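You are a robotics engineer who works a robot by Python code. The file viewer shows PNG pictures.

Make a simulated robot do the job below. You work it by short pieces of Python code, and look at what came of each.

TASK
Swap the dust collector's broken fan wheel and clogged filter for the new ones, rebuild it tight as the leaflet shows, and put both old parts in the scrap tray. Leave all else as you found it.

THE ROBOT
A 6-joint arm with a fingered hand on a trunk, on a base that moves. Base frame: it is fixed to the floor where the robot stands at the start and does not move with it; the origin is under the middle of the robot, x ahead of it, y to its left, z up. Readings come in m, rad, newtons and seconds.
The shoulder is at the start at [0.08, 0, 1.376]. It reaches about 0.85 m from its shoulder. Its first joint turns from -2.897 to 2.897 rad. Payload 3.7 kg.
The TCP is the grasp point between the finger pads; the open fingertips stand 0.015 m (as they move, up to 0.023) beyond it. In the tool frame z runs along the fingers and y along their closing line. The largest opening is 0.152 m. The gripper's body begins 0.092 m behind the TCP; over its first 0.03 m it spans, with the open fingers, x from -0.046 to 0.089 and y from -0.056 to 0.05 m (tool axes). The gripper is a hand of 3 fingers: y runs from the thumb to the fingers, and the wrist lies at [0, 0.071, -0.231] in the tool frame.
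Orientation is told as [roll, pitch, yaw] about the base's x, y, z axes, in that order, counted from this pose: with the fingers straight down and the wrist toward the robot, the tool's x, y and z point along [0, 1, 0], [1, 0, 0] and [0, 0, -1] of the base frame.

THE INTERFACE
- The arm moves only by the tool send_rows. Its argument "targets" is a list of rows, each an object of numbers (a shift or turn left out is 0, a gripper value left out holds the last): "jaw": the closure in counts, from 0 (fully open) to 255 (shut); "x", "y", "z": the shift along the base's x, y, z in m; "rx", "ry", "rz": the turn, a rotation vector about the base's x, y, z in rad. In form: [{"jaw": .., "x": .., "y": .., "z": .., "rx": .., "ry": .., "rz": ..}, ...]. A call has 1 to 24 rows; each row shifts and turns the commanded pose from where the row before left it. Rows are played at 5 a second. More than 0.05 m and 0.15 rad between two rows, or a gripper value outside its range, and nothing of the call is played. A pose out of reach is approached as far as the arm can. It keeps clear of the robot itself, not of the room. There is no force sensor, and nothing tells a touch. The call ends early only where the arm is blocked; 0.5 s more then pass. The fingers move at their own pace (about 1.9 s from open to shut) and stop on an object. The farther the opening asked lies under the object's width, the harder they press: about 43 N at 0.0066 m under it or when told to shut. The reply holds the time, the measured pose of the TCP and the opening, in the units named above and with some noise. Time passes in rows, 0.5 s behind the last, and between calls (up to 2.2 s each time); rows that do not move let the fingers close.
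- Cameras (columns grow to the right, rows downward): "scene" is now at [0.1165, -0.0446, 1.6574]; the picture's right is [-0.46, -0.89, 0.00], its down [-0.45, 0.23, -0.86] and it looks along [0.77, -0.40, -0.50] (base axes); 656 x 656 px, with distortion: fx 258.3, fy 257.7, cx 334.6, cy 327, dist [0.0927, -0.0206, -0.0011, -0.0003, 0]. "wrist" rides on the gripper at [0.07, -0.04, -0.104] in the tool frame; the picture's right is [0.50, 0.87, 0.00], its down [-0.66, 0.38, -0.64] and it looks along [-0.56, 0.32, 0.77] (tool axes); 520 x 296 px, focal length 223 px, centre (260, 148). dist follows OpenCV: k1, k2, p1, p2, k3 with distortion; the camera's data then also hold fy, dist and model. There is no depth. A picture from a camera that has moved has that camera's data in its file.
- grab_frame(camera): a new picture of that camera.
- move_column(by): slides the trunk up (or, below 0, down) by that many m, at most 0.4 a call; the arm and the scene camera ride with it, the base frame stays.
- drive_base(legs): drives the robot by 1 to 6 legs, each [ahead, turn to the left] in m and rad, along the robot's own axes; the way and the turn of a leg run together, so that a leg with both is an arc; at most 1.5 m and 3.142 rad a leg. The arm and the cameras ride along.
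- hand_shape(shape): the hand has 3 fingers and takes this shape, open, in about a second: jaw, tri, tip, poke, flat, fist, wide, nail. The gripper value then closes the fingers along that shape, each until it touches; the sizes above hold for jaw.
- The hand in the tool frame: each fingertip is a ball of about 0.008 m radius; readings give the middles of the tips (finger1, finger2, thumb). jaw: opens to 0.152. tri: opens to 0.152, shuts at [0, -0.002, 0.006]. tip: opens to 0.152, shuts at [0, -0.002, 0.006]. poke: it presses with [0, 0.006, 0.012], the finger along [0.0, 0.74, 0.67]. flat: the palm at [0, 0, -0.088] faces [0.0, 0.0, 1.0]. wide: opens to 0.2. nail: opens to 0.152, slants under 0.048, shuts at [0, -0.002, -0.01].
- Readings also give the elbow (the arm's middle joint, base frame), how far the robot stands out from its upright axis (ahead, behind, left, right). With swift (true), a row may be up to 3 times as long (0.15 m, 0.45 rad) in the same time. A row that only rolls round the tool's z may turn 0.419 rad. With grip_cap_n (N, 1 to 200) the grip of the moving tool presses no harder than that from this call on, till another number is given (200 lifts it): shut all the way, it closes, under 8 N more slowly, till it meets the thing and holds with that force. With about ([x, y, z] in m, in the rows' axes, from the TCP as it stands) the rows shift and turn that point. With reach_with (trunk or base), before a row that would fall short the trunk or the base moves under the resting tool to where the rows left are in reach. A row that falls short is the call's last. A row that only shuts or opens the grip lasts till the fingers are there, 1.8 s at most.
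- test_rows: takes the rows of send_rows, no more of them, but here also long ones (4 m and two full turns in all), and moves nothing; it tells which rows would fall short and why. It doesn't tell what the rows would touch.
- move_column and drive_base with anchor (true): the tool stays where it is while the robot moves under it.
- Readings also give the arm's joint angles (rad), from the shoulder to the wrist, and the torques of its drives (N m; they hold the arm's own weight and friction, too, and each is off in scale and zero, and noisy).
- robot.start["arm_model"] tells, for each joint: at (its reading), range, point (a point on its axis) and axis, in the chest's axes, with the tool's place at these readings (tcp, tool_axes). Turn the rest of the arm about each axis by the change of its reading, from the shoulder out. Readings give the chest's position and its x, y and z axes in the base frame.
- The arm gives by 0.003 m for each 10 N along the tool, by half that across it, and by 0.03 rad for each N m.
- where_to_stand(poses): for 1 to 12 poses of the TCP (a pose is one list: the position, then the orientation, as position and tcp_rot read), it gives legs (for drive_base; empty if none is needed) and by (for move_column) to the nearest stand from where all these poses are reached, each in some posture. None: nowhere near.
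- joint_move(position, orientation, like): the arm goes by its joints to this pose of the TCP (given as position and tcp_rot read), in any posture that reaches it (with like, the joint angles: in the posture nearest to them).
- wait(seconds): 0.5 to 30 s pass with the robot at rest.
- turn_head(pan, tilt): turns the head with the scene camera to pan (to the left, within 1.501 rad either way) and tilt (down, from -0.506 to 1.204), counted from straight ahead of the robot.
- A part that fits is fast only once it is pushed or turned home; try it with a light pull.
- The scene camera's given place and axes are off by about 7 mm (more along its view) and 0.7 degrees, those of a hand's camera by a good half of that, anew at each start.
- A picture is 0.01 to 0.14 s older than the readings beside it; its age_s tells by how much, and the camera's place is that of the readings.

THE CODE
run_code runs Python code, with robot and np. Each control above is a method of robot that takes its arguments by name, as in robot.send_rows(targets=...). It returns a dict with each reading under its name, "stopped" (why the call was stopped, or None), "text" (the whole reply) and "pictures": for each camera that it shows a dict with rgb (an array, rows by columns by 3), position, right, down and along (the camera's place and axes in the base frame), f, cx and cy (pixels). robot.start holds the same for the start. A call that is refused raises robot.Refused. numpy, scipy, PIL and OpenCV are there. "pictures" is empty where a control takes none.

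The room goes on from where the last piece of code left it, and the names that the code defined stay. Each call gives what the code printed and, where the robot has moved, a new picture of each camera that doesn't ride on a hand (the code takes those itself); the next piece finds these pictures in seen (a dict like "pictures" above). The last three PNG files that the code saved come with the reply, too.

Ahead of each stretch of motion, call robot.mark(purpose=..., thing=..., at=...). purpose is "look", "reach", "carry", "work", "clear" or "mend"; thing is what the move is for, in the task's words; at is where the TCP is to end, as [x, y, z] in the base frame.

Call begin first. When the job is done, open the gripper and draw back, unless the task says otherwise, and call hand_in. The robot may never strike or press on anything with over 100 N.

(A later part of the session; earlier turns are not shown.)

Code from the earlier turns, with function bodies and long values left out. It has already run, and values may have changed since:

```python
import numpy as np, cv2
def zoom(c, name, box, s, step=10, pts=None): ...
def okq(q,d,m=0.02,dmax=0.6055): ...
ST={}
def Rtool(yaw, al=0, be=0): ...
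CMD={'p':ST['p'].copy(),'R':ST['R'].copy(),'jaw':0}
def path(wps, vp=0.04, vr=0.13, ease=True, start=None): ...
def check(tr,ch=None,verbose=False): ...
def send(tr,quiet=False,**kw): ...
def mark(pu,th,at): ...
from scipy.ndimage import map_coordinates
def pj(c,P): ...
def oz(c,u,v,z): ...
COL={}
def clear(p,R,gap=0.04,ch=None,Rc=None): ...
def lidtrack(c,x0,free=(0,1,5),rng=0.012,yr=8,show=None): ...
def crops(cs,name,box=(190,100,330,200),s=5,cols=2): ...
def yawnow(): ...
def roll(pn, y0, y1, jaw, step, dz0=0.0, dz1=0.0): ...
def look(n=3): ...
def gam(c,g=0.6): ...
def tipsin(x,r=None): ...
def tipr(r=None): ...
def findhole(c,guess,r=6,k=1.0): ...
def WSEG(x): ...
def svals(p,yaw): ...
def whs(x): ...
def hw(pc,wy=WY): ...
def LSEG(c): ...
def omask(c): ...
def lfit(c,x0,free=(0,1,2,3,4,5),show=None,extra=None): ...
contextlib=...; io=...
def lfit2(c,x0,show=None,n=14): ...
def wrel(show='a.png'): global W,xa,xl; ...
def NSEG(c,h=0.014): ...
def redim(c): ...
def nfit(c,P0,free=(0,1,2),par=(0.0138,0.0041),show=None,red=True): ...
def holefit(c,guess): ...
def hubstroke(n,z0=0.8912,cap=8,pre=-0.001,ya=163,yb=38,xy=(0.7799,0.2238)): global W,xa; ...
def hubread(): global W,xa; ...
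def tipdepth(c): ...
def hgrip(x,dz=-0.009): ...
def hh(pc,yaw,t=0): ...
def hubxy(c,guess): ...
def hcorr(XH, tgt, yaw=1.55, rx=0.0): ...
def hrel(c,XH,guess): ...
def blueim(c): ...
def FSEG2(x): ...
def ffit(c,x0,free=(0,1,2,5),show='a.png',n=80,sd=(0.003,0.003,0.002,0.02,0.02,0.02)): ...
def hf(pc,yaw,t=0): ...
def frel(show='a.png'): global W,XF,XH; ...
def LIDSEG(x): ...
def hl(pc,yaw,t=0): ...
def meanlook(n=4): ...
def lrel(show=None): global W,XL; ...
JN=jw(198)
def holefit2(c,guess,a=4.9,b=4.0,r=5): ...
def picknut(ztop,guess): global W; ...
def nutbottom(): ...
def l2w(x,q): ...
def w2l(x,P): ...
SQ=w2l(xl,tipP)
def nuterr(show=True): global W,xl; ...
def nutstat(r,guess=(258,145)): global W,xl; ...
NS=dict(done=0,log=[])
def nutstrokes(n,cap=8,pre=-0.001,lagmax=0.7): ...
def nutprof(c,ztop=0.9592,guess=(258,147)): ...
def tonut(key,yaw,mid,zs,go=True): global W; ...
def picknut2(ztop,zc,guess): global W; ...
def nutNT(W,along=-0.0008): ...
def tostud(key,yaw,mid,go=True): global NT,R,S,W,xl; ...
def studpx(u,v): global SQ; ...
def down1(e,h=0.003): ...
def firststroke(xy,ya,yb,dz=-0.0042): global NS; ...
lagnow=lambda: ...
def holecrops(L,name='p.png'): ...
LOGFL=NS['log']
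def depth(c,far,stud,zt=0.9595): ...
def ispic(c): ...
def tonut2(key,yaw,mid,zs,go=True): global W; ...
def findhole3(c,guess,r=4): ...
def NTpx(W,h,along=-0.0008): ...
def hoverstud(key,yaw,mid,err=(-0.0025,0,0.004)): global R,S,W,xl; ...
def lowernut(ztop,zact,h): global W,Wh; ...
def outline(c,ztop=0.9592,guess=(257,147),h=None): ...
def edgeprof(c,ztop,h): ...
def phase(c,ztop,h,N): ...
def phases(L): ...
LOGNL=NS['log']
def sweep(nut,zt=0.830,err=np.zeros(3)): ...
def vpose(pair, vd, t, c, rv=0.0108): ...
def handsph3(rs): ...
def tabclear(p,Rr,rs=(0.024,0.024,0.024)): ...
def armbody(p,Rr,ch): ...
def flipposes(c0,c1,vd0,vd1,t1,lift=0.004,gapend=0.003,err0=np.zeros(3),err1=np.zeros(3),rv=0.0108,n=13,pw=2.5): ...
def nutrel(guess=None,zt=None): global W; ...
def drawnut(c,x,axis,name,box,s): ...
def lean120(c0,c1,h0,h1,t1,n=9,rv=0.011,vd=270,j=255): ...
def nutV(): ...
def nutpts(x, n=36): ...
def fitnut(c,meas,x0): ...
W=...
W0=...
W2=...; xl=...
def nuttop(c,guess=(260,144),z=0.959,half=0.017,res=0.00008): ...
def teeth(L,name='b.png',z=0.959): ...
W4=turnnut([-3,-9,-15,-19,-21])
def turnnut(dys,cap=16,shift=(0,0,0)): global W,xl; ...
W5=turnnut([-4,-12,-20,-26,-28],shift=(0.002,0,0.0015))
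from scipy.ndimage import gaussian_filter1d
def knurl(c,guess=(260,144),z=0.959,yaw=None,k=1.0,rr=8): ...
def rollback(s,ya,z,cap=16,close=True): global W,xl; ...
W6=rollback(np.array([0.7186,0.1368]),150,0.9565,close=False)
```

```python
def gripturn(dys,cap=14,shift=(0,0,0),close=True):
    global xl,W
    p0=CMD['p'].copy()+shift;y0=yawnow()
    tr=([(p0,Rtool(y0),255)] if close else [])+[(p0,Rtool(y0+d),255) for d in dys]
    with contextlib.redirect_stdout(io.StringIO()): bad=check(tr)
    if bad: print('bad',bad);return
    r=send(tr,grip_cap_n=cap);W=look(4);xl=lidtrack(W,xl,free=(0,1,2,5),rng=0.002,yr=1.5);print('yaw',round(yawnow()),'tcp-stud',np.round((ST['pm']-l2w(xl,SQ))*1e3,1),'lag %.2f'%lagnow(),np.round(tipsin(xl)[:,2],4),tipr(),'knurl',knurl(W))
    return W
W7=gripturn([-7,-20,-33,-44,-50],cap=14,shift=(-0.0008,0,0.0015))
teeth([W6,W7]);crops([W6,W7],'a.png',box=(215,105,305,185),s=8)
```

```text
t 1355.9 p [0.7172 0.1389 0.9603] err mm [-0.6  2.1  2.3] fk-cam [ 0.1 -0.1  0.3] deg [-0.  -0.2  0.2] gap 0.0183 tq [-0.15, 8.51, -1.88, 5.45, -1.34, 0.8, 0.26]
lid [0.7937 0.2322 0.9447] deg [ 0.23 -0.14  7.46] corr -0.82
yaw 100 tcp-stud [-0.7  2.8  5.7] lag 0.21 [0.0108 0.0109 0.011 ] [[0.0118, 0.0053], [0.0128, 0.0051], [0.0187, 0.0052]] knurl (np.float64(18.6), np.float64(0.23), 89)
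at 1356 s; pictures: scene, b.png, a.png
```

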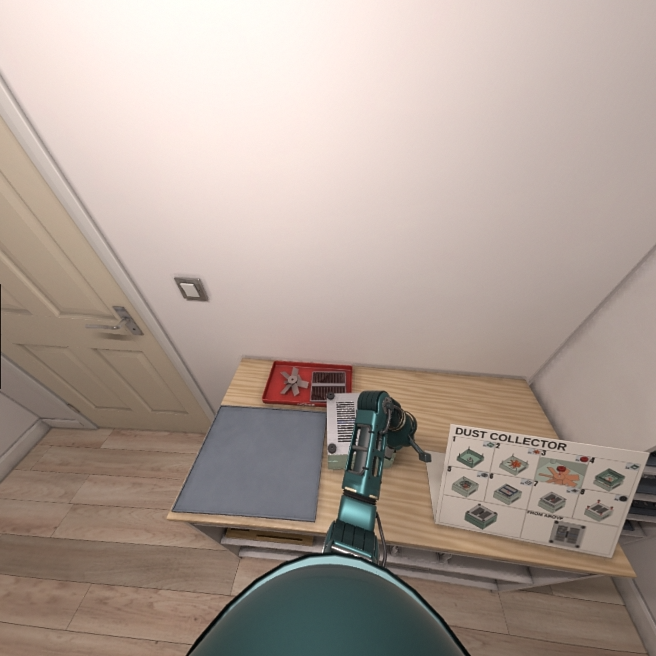

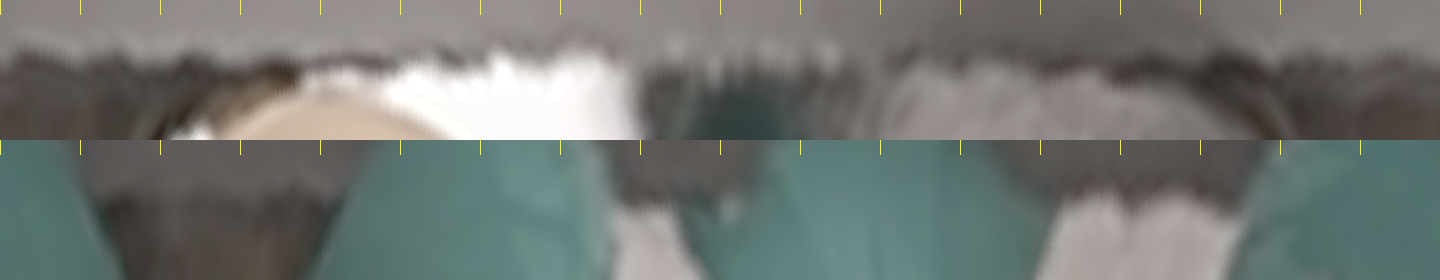

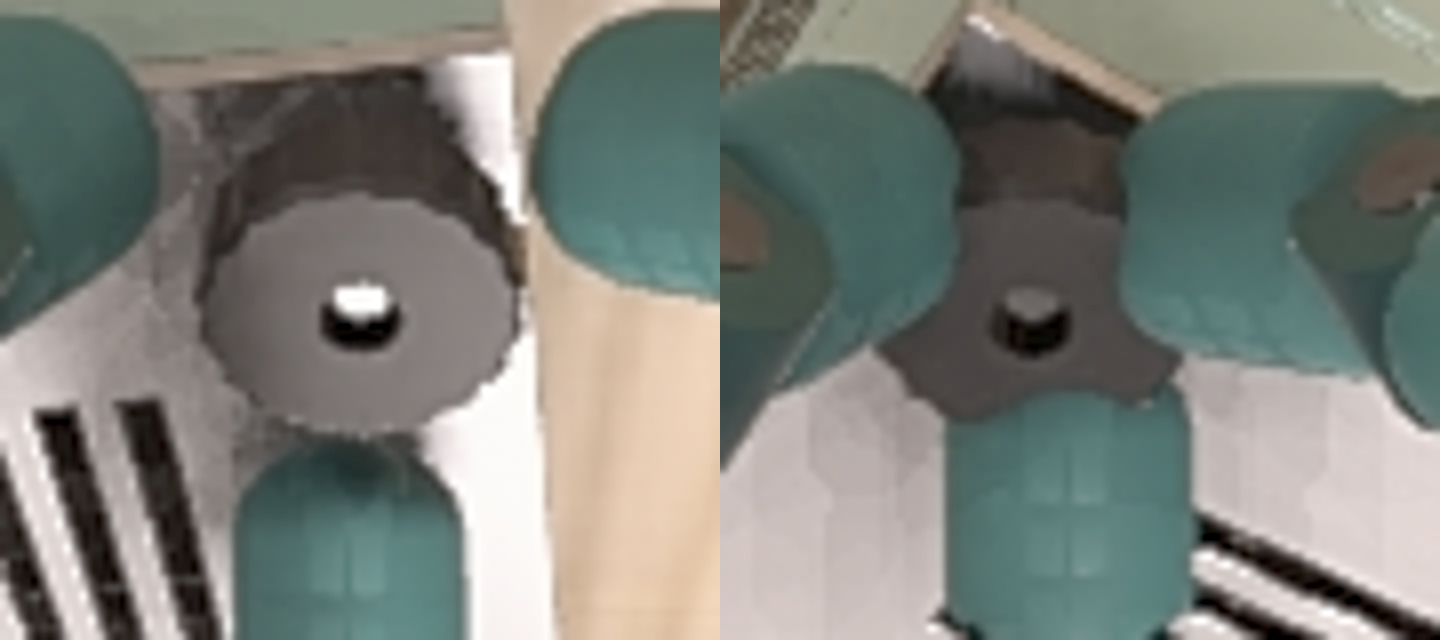

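```python
W8=turnnut([-5,-15,-25,-30],cap=14,shift=(0,0.001,0));print(knurl(W8))
teeth([W7,W8]);crops([W7,W8],'a.png',box=(215,105,305,185),s=8)
```

```text
t 1357.2 p [0.7236 0.1433 0.9608] err mm [4.3 5.5 2.8] fk-cam [-0.6 -0.7 -1.1] deg [-0.4  0.3  0.3] gap 0.0196 tq [2.46, 6.59, -1.73, 4.76, -2.54, -0.69, -0.08]
lid [0.7934 0.2305 0.9449] deg [ 0.23 -0.14  6.38] corr -0.79
yaw 70 tcp-stud [7.7 7.3 6.2] lag 0.30 [0.0125 0.0154 0.0106] [[0.0078, 0.004], [0.0046, 0.001], [0.0237, 0.0062]]
(np.float64(19.0), np.float64(0.22), 39)
at 1357 s; pictures: scene, b.png, a.png
```

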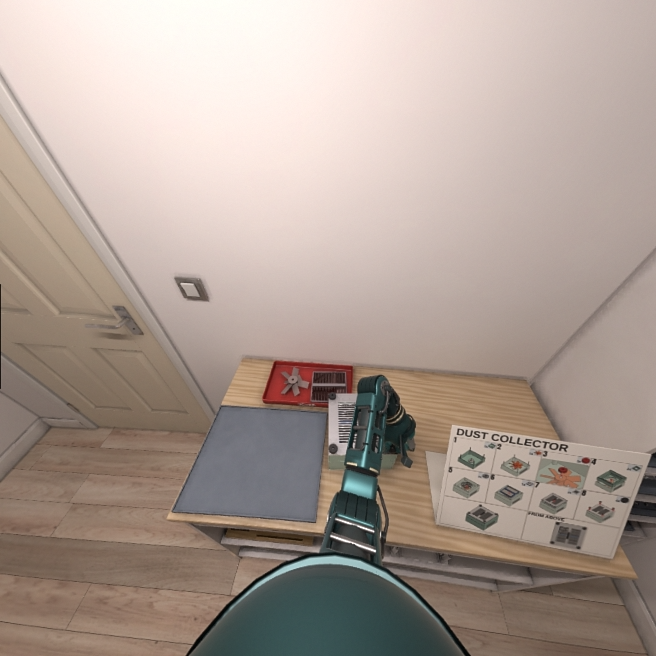

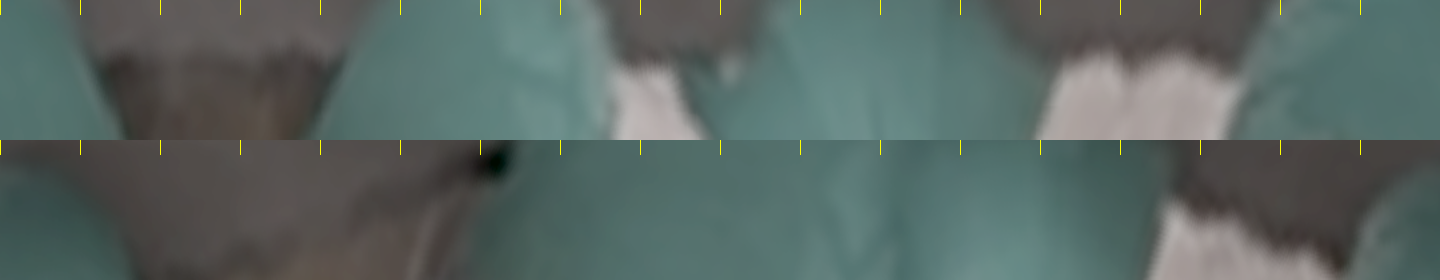

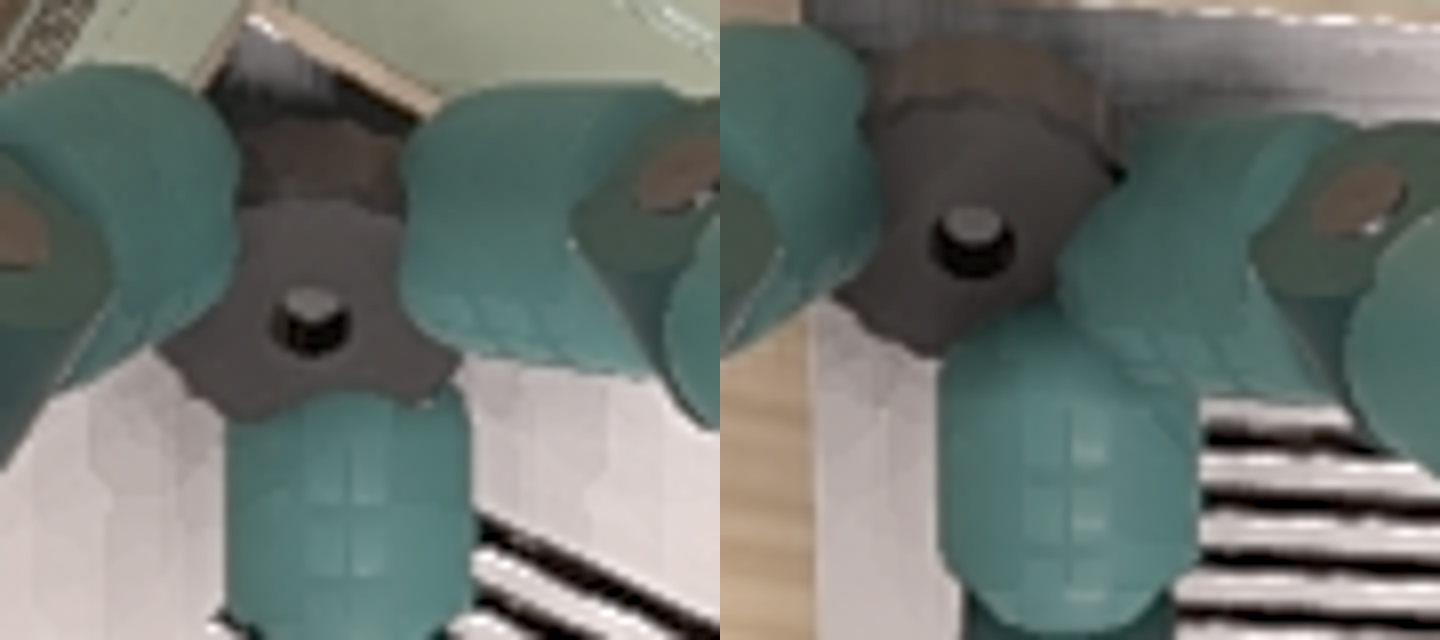

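```python
print(knurl(W8,(246.5,135),rr=3))
s=l2w(xl,SQ)[:2];print(s,CMD['p'])
pc=np.r_[s+[0,-0.0005],0.958]
tr=[(CMD['p']+[0.001,0.001,0],CMD['R'].copy(),JN),(pc,Rtool(71),JN),(pc,Rtool(72),JN)]
if not check(tr):
    r=send(tr);W9=look(4);W=W9;xl=lidtrack(W,xl,free=(0,1,2,5),rng=0.002,yr=1.5);print('yaw',round(yawnow()),'tcp-stud',np.round((ST['pm']-l2w(xl,SQ))*1e3,1),'lag %.2f'%lagnow(),np.round(tipsin(xl)[:,2],4),tipr(),'knurl',knurl(W))
    teeth([W6,W7,W9]);crops([W8,W9],'a.png',box=(215,105,305,185),s=8)
```

```text
(np.float64(17.7), np.float64(0.16), 57)
[0.71586839 0.13593516] [0.71928913 0.13779306 0.958     ]
rows 3 bad [] d 0.495..0.500 maxdq 0.03 {'armleaf': (0.179, 1), 'handleaf': (0.065, 2), 'wall': (0.311, 0), 'table': (0.109, 0), 'col': (-0.002, 0), 'armcol': (0.168, 0), 'tN': (0.189, 0), 'tF': (0.338, 0), 'tR': (0.189, 0), 'tL': (0.465, 0), 'mat': (0.203, 0)}
t 1358.8 p [0.7169 0.1356 0.9612] err mm [1.  0.2 3.2] fk-cam [-1.7 -0.4 -0.7] deg [-0.1  0.1  0. ] gap 0.0379 tq [-0.89, 8.62, -1.61, 5.1, -0.88, 0.14, 0.02]
lid [0.7925 0.2299 0.9452] deg [ 0.23 -0.14  6.18] corr -0.76
yaw 72 tcp-stud [2.2 0.1 6.2] lag 0.04 [0.0113 0.0099 0.01  ] [[0.025, 0.0052], [0.0299, 0.0065], [0.027, 0.0067]] knurl (np.float64(17.6), np.float64(0.07), 200)
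at 1359 s; pictures: scene, b.png, a.png
```

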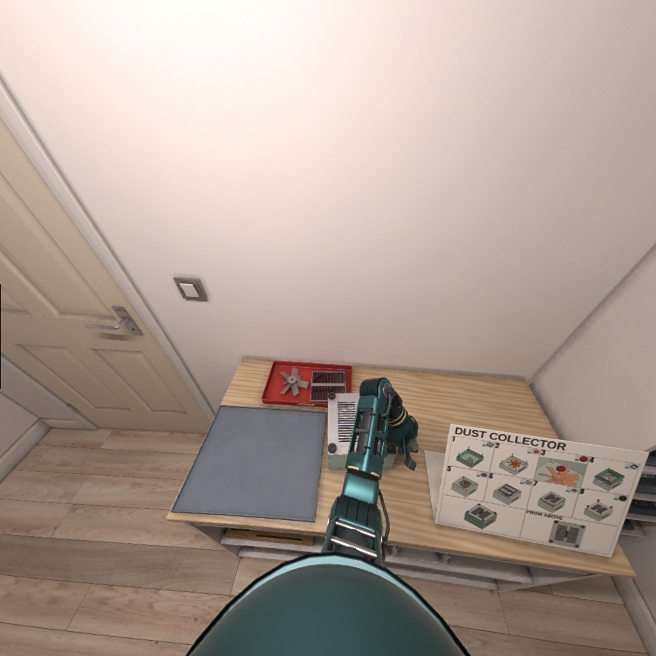

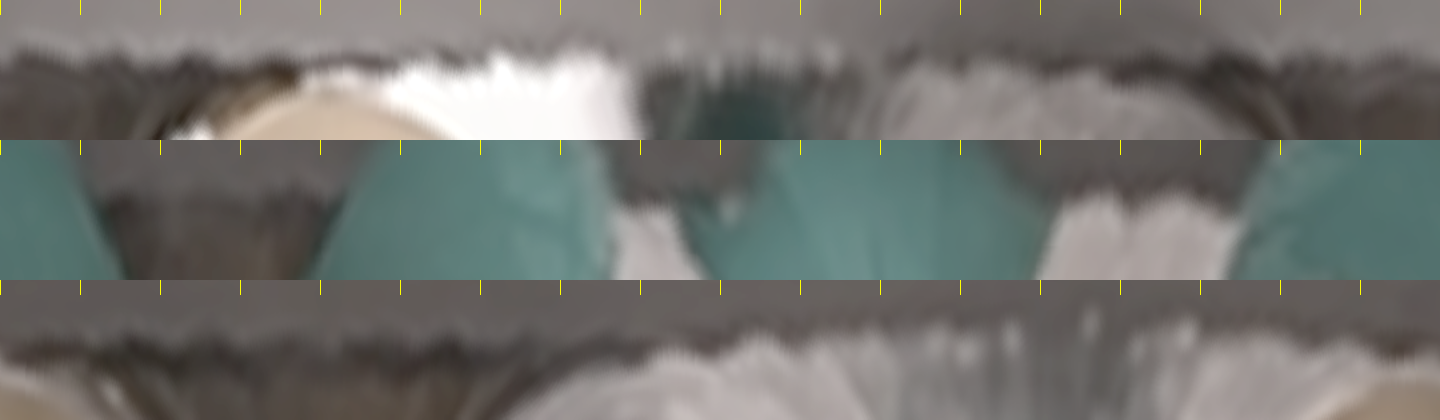

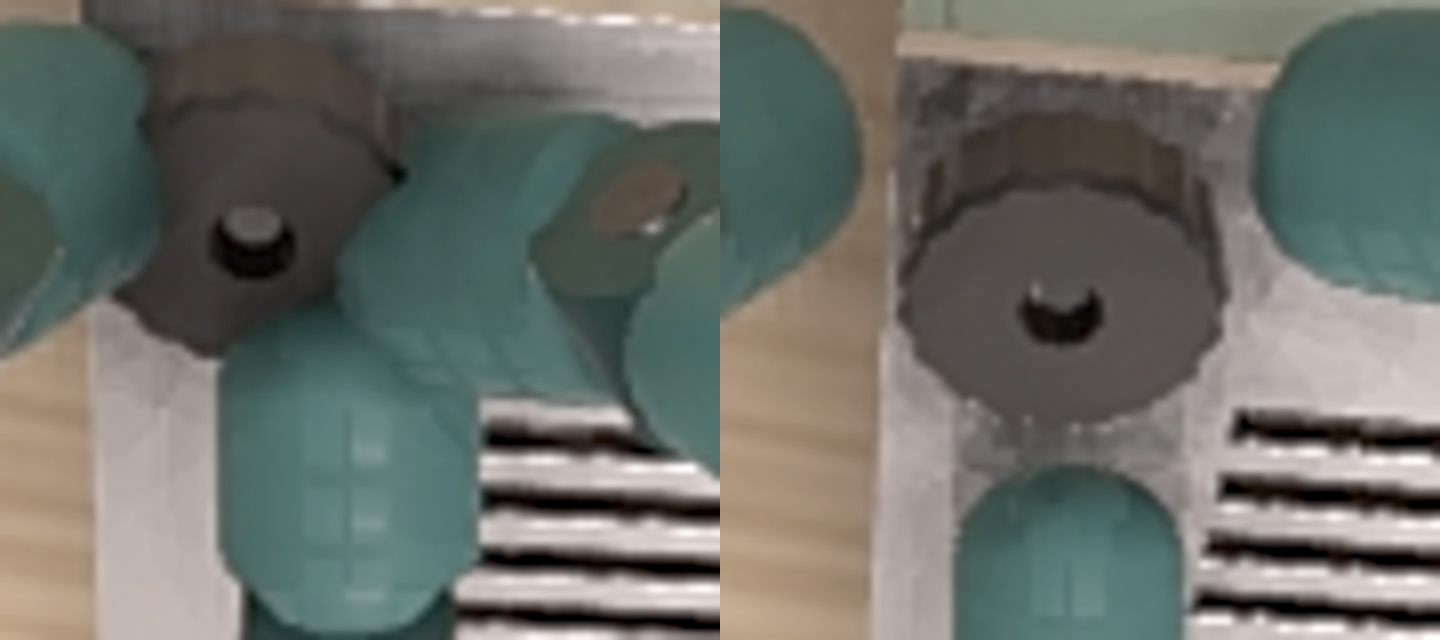

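```python
pc=CMD['p']+[-0.0012,0,0]
tr=roll(pc-[0,0,0.006],72,100,JN,0.36)+[(pc,Rtool(100),255)]+[(pc,Rtool(100+d),255) for d in (-3,-7,-10)]
if not check(tr):
    r=send(tr,grip_cap_n=14);W10=look(4);W=W10;xl=lidtrack(W,xl,free=(0,1,2,5),rng=0.002,yr=1.5);print('yaw',round(yawnow()),'tcp-stud',np.round((ST['pm']-l2w(xl,SQ))*1e3,1),'lag %.2f'%lagnow(),np.round(tipsin(xl)[:,2],4),tipr(),'knurl',knurl(W))
    teeth([W7,W9,W10]);crops([W9,W10],'a.png',box=(215,105,305,185),s=8)
```

```text
rows 7 bad [] d 0.469..0.488 maxdq 0.17 {'armleaf': (0.181, 0), 'handleaf': (0.064, 0), 'wall': (0.321, 0), 'table': (0.109, 0), 'col': (-0.002, 0), 'armcol': (0.17, 0), 'tN': (0.19, 1), 'tF': (0.343, 0), 'tR': (0.19, 1), 'tL': (0.45, 2), 'mat': (0.21, 0)}
t 1361.7 p [0.715  0.1383 0.9608] err mm [0.3 2.9 2.8] fk-cam [-0.3  0.7 -2.2] deg [-0.2 -0.3  0.4] gap 0.0137 tq [-0.25, 6.74, -1.63, 4.79, -0.68, -0.09, -0.05]
lid [0.7929 0.2308 0.9449] deg [ 0.23 -0.14  6.24] corr -0.73
yaw 90 tcp-stud [-0.2  1.9  6.1] lag 0.40 [0.0129 0.0115 0.0103] [[0.0119, 0.0035], [0.0123, 0.005], [0.017, 0.0063]] knurl (np.float64(16.1), np.float64(0.07), 70)
at 1362 s; pictures: scene, b.png, a.png
```

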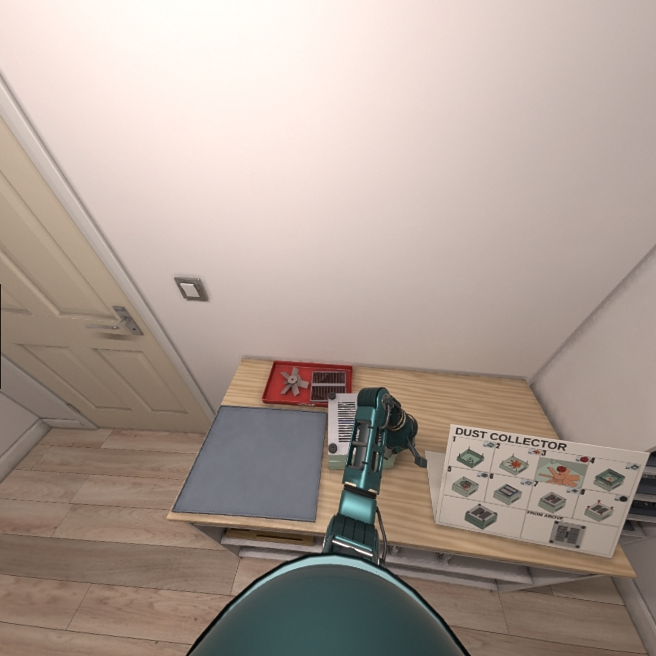

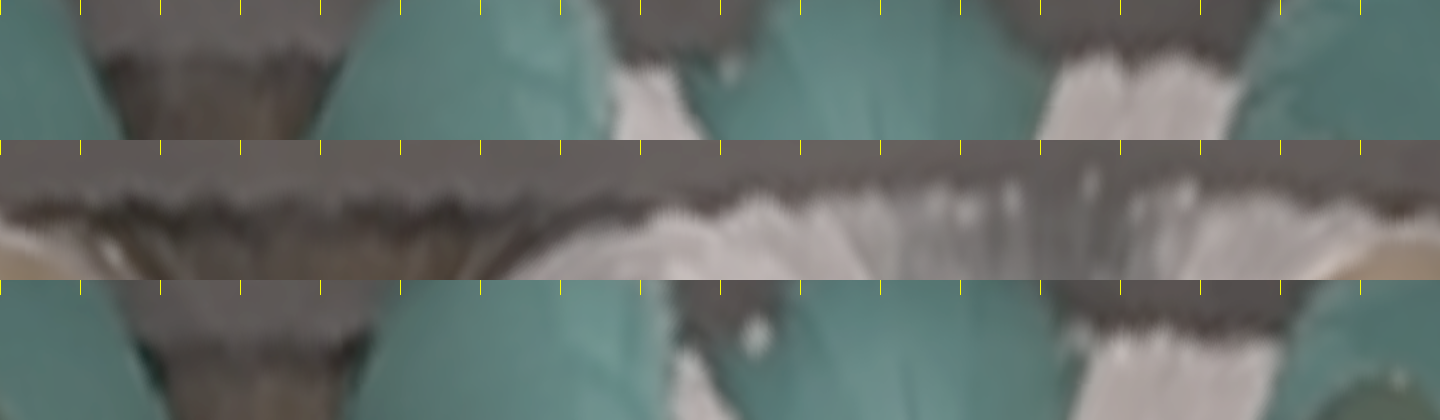

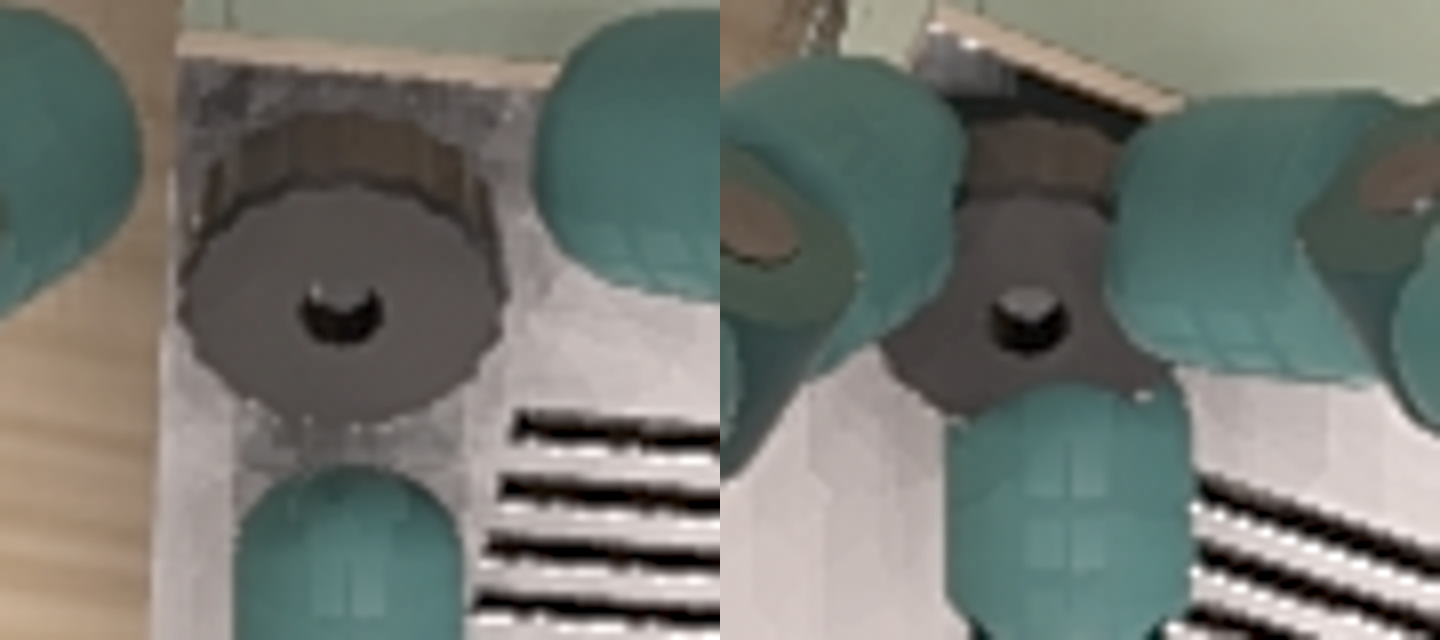

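```python
COL['c']=xl[:2].copy();COL['yaw']=xl[5];CC=xl[:2].copy();CY=xl[5]
SQS={'FR':np.array([0.0862,-0.087,0.0104]),'FL':np.array([0.0856,0.0864,0.0104]),'NL':np.array([-0.0876,0.0874,0.0104]),'NR':SQ.copy()}
print(ST['ch'])
def yawrange(p,chz,gap=0.035):
    ch=ST['ch'].copy();ch[2]=chz;ok=[]
    for y in range(-30,271,5):
        q,d,o=clear(np.array(p),Rtool(y),gap,ch)
        if okq(q,d,0.01,0.606) and q[1]>-0.36 and o['handleaf']>0.01 and o['wall']>0.01: ok.append(y)
    runs=[];
    for y in ok:
        if runs and y-runs[-1][1]==5: runs[-1][1]=y
        else: runs.append([y,y])
    return runs
for k in ['NL','FL','FR']:
    s=l2w(xl,SQS[k]);print(k,np.round(s,4))
    for chz in [1.475,1.44,1.41,1.38,1.35,1.32]:
        print('  ',chz,yawrange(np.r_[s[:2],0.958],chz),yawrange(np.r_[s[:2],0.985],chz))
```

```text
[0.25664294 0.27085318 1.4724    ]
NL [0.6963 0.3081 0.9554]
   1.475 [[90, 175], [195, 270]] [[95, 175], [195, 270]]
   1.44 [[100, 175], [195, 270]] [[105, 175], [195, 265]]
   1.41 [[105, 175], [195, 265]] [[115, 175], [195, 255]]
   1.38 [[115, 175], [195, 255]] [[125, 175], [200, 245]]
   1.35 [[125, 175], [200, 245]] [[135, 170], [200, 235]]
   1.32 [[135, 170], [200, 235]] [[155, 170], [200, 215]]
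FL [0.8686 0.3259 0.9558]
   1.475 [[100, 175], [195, 270]] [[90, 175], [195, 270]]
   1.44 [[90, 175], [195, 270]] [[80, 175], [195, 270]]
   1.41 [[75, 175], [195, 270]] [[65, 175], [195, 270]]
   1.38 [[65, 175], [195, 270]] [[55, 55], [75, 175], [195, 270]]
   1.35 [[75, 175], [195, 270]] [[90, 175], [195, 270]]
   1.32 [[90, 175], [195, 270]] [[95, 175], [200, 270]]
FR [0.888  0.1536 0.9552]
   1.475 [[110, 160], [175, 225]] [[95, 160], [175, 240]]
   1.44 [[95, 160], [175, 240]] [[85, 160], [175, 250]]
   1.41 [[85, 160], [175, 250]] [[75, 160], [180, 260]]
   1.38 [[75, 160], [180, 260]] [[70, 155], [180, 265]]
   1.35 [[70, 155], [180, 270]] [[60, 155], [180, 270]]
   1.32 [[60, 155], [180, 270]] [[55, 155], [180, 270]]
at 1362 s; pictures: none, as the robot has not moved
```

```python
def tonut(k,ya,via=None,zh=0.987):
    global SQ,W,xl
    s=l2w(xl,SQS[k]);p0=CMD['p'].copy();y0=yawnow()
    tr=[(p0,CMD['R'].copy(),JN)]
    wps=[(p0+[0,0,0.022],Rtool(y0+3),JN)]+(via or [])+[(np.r_[0.85*s[:2]+0.15*p0[:2],zh],Rtool(ya),JN),(np.r_[s[:2],0.972],Rtool(ya),JN)]
    tr+=path(wps,vp=[0.015]+[0.035]*(len(wps)-2)+[0.014],start=tr[0])
    bad=check(tr)
    if bad: return
    mark('reach',{'NL':'near-left nut','FL':'far-left nut','FR':'far-right nut','NR':'near-right nut'}[k],np.r_[s[:2],0.958])
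    send(tr);SQ=SQS[k];W=look(4);xl=lidtrack(W,xl,free=(0,1,2,5),rng=0.003,yr=1.5);s=l2w(xl,SQ)
    g=pj(W,[s+[0,0,0.0035]])[0];h=findhole(W,g,5,0.9);print('stud',np.round(s,4),'hole',np.round(oz(W,h[0],h[1],xl[2]+0.014),4),'tcp-stud',np.round((ST['pm']-s)*1e3,1),'knurl',knurl(W,g,k=0.9,rr=5))
    zoom(gam(W),'a.png',(200,90,320,190),8,10,pts=[g,h]);return W
WNL0=tonut('NL',165)
```

```text
rows 16 bad [] d 0.391..0.478 maxdq 0.10 {'armleaf': (0.182, 0), 'handleaf': (0.063, 0), 'wall': (0.325, 0), 'table': (0.109, 0), 'col': (-0.002, 0), 'armcol': (0.171, 0), 'tN': (0.183, 15), 'tF': (0.344, 0), 'tR': (0.186, 15), 'tL': (0.328, 15), 'mat': (0.116, 15)}
t 1366.1 p [0.6968 0.3092 0.974 ] err mm [0.5 1.2 2. ] fk-cam [-0.3  1.  -2. ] deg [-0.2  0.1  0.2] gap 0.0328 tq [-1.22, 6.3, -1.62, 6.83, -0.37, 0.58, 0.04]
lid [0.7929 0.2293 0.9437] deg [ 0.23 -0.14  6.19] corr -0.91
stud [0.6964 0.3067 0.9542] hole [0.6962 0.3061 0.9577] tcp-stud [ 0.4  2.5 19.8] knurl (np.float64(11.8), np.float64(0.15), 258)
at 1366 s; pictures: scene, a.png
```

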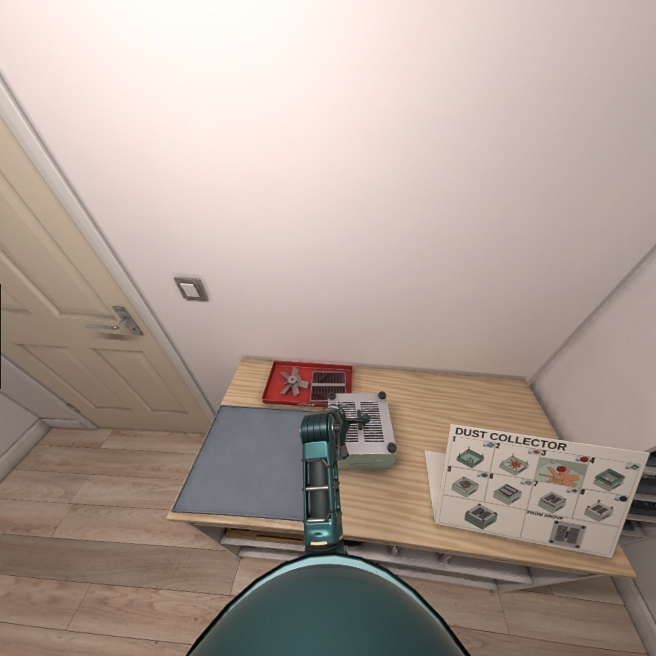

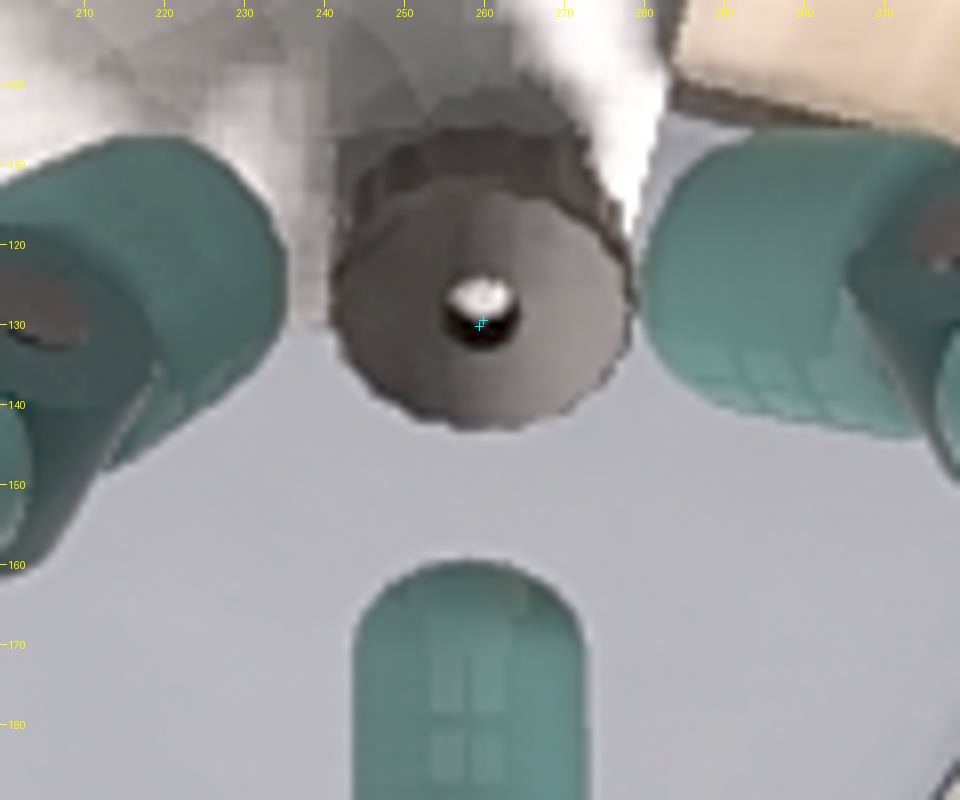

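```python
def gripnut(corr,z=0.9578,cap=14):
    global W,xl
    pc=np.r_[CMD['p'][:2]+corr,z];R=CMD['R'].copy()
    tr=path([(pc,R,JN)],vp=0.008)+[(pc,R,JN),(pc,R,255)]
    with contextlib.redirect_stdout(io.StringIO()): bad=check(tr)
    if bad: print('bad',bad);return
    r=send(tr,grip_cap_n=cap);W=look(4);xl=lidtrack(W,xl,free=(0,1,2,5),rng=0.002,yr=1.5);print('yaw',round(yawnow()),'tcp-stud',np.round((ST['pm']-l2w(xl,SQ))*1e3,1),'lag %.2f'%lagnow(),np.round(tipsin(xl)[:,2],4),tipr(),'knurl',knurl(W))
    return W
mark('work','near-left nut',np.r_[0.696,0.3065,0.958])
WNL1=gripnut([-0.0004,-0.0026])
WNL2=turnnut([-3,-7,-10],cap=14);print(knurl(WNL2))
teeth([WNL1,WNL2]);crops([WNL1,WNL2],'a.png',box=(215,105,305,185),s=8)
```

```text
t 1367.9 p [0.6983 0.3077 0.9619] err mm [2.4 2.2 4.1] fk-cam [0.9 1.2 0.6] deg [-0.2 -0.3  0.4] gap 0.0151 tq [-0.23, 1.93, -1.51, 3.31, -0.89, -0.53, -0.25]
lid [0.7934 0.229  0.9445] deg [ 0.23 -0.14  6.46] corr -0.91
yaw 165 tcp-stud [1.8 1.7 6.9] lag 0.38 [0.0107 0.0093 0.0103] [[0.0213, 0.0066], [0.0163, 0.0078], [0.0158, 0.007]] knurl (np.float64(15.3), np.float64(0.08), 214)
t 1369.0 p [0.6995 0.3078 0.9611] err mm [3.3 2.7 3.3] fk-cam [-0.5 -0.  -0.6] deg [-0.3 -0.4  0.6] gap 0.012 tq [-0.05, 1.3, -1.53, 3.77, -1.09, -1.15, -0.43]
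lid [0.7929 0.2294 0.9446] deg [ 0.23 -0.14  6.47] corr -0.93
yaw 155 tcp-stud [3.5 1.5 6.1] lag 0.64 [0.0123 0.0104 0.0094] [[0.0185, 0.0042], [0.01, 0.006], [0.0112, 0.0071]]
(np.float64(7.2), np.float64(0.08), 125)
at 1369 s; pictures: scene, b.png, a.png
```

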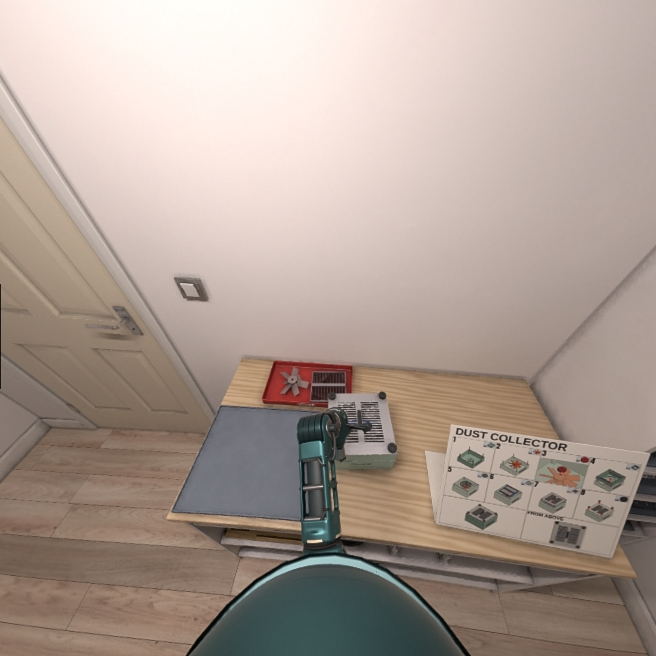

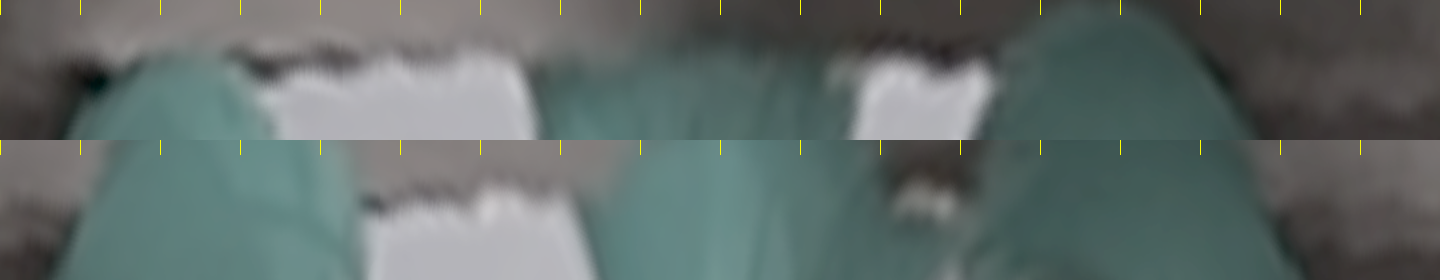

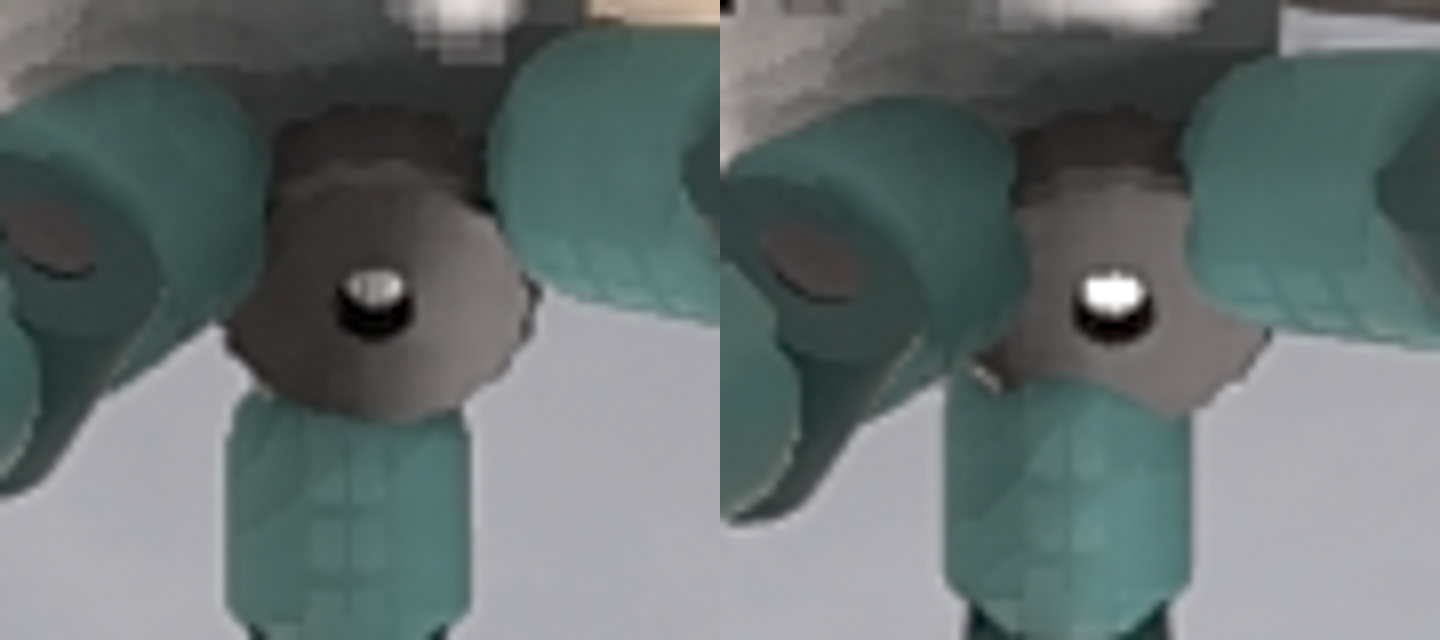

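```python
WNL3=turnnut([-5,-15,-25,-30],cap=14,shift=(0.0015,0.001,0.001));print(knurl(WNL3))
teeth([WNL1,WNL2,WNL3]);crops([WNL2,WNL3],'a.png',box=(215,105,305,185),s=8)
```

```text
t 1370.6 p [0.7003 0.3046 0.9603] err mm [2.3 0.4 1.5] fk-cam [-2.1 -0.4 -0.1] deg [-0.  -0.2  0.4] gap 0.0132 tq [-1.9, 2.04, -1.74, 3.33, 0.15, -1.31, -0.23]
lid [0.7932 0.2275 0.9435] deg [ 0.23 -0.14  7.  ] corr -0.88
yaw 125 tcp-stud [4.7 1.1 6.3] lag 0.38 [0.0118 0.0114 0.0096] [[0.0199, 0.0049], [0.0101, 0.0052], [0.0112, 0.0071]]
(np.float64(18.6), np.float64(0.1), 84)
at 1371 s; pictures: scene, b.png, a.png
```

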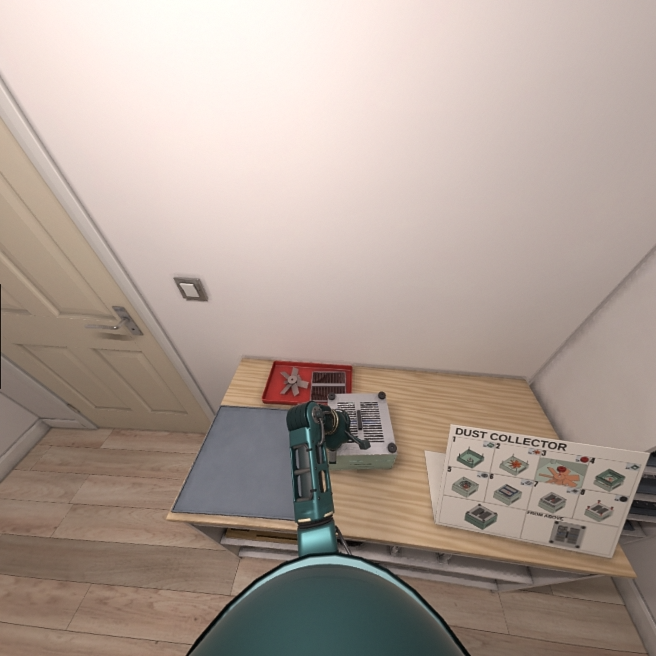

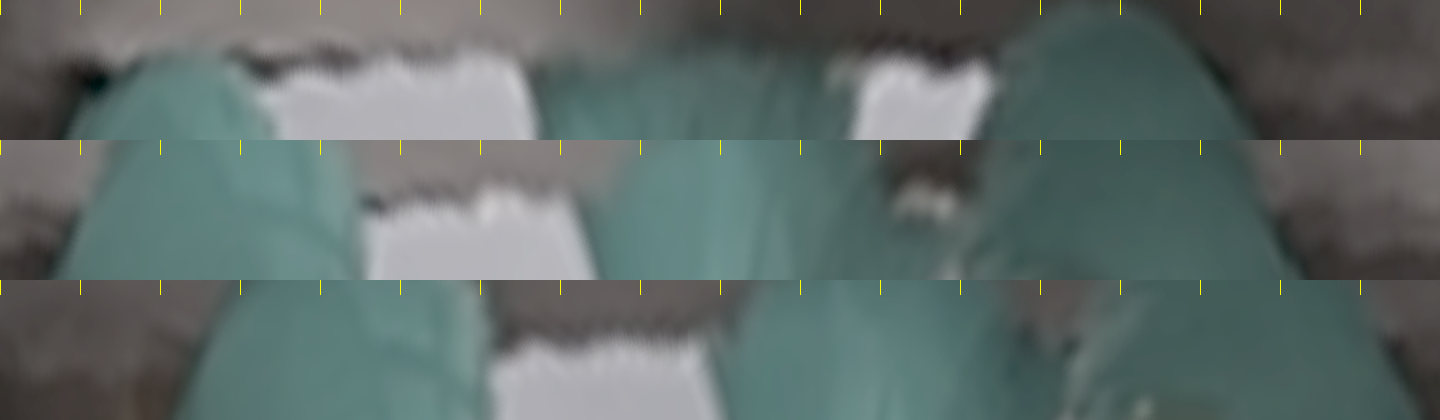

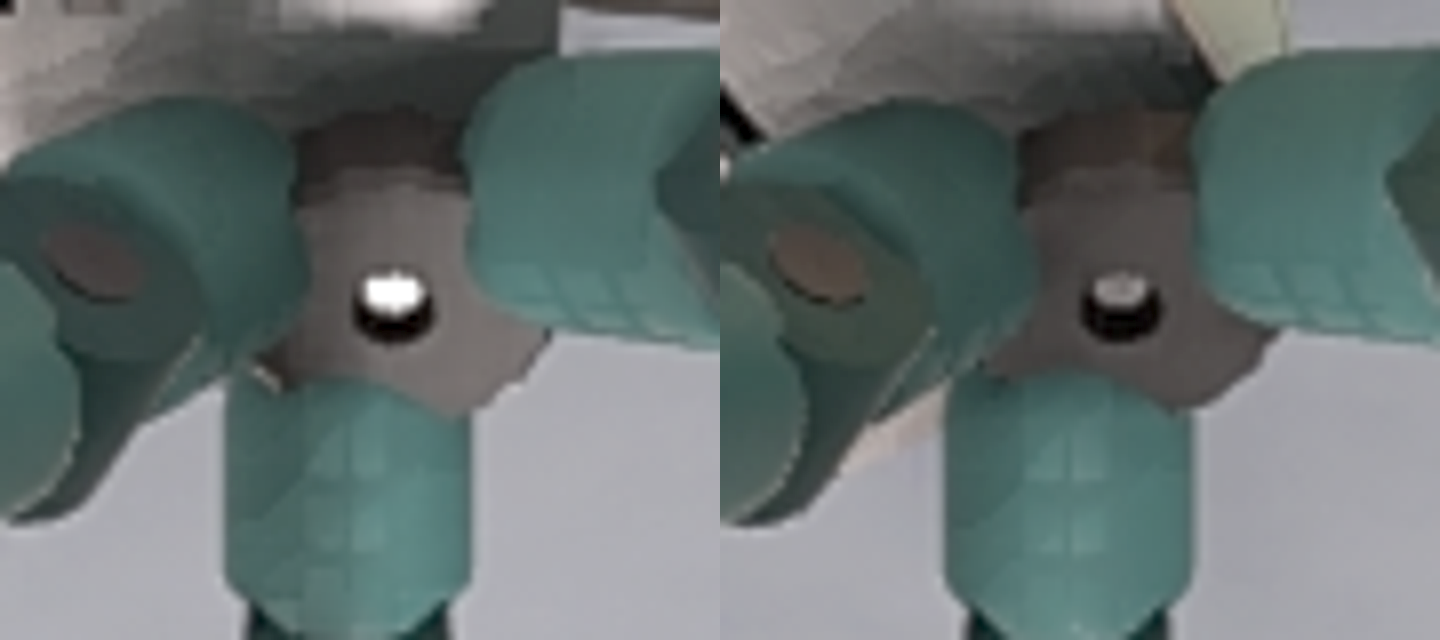

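```python
WNL4=turnnut([-5,-15,-25,-30],cap=14,shift=(0.001,0,0));print(knurl(WNL4))
teeth([WNL2,WNL3,WNL4]);crops([WNL3,WNL4],'a.png',box=(215,105,305,185),s=8)
```

```text
t 1371.7 p [0.7013 0.3014 0.9607] err mm [ 2.5 -0.2  1.9] fk-cam [ 0.   1.6 -0.6] deg [ 0.2 -0.3  0.8] gap 0.0132 tq [-1.21, 6.77, -1.97, 5.14, -0.46, -0.82, -0.13]
lid [0.7931 0.2266 0.9447] deg [ 0.23 -0.14  6.96] corr -0.81
yaw 95 tcp-stud [ 5.8 -1.2  5.5] lag 0.79 [0.0107 0.0107 0.0103] [[0.0215, 0.0051], [0.0101, 0.0052], [0.01, 0.0056]]
(np.float64(16.8), np.float64(0.18), 71)
at 1372 s; pictures: scene, b.png, a.png
```

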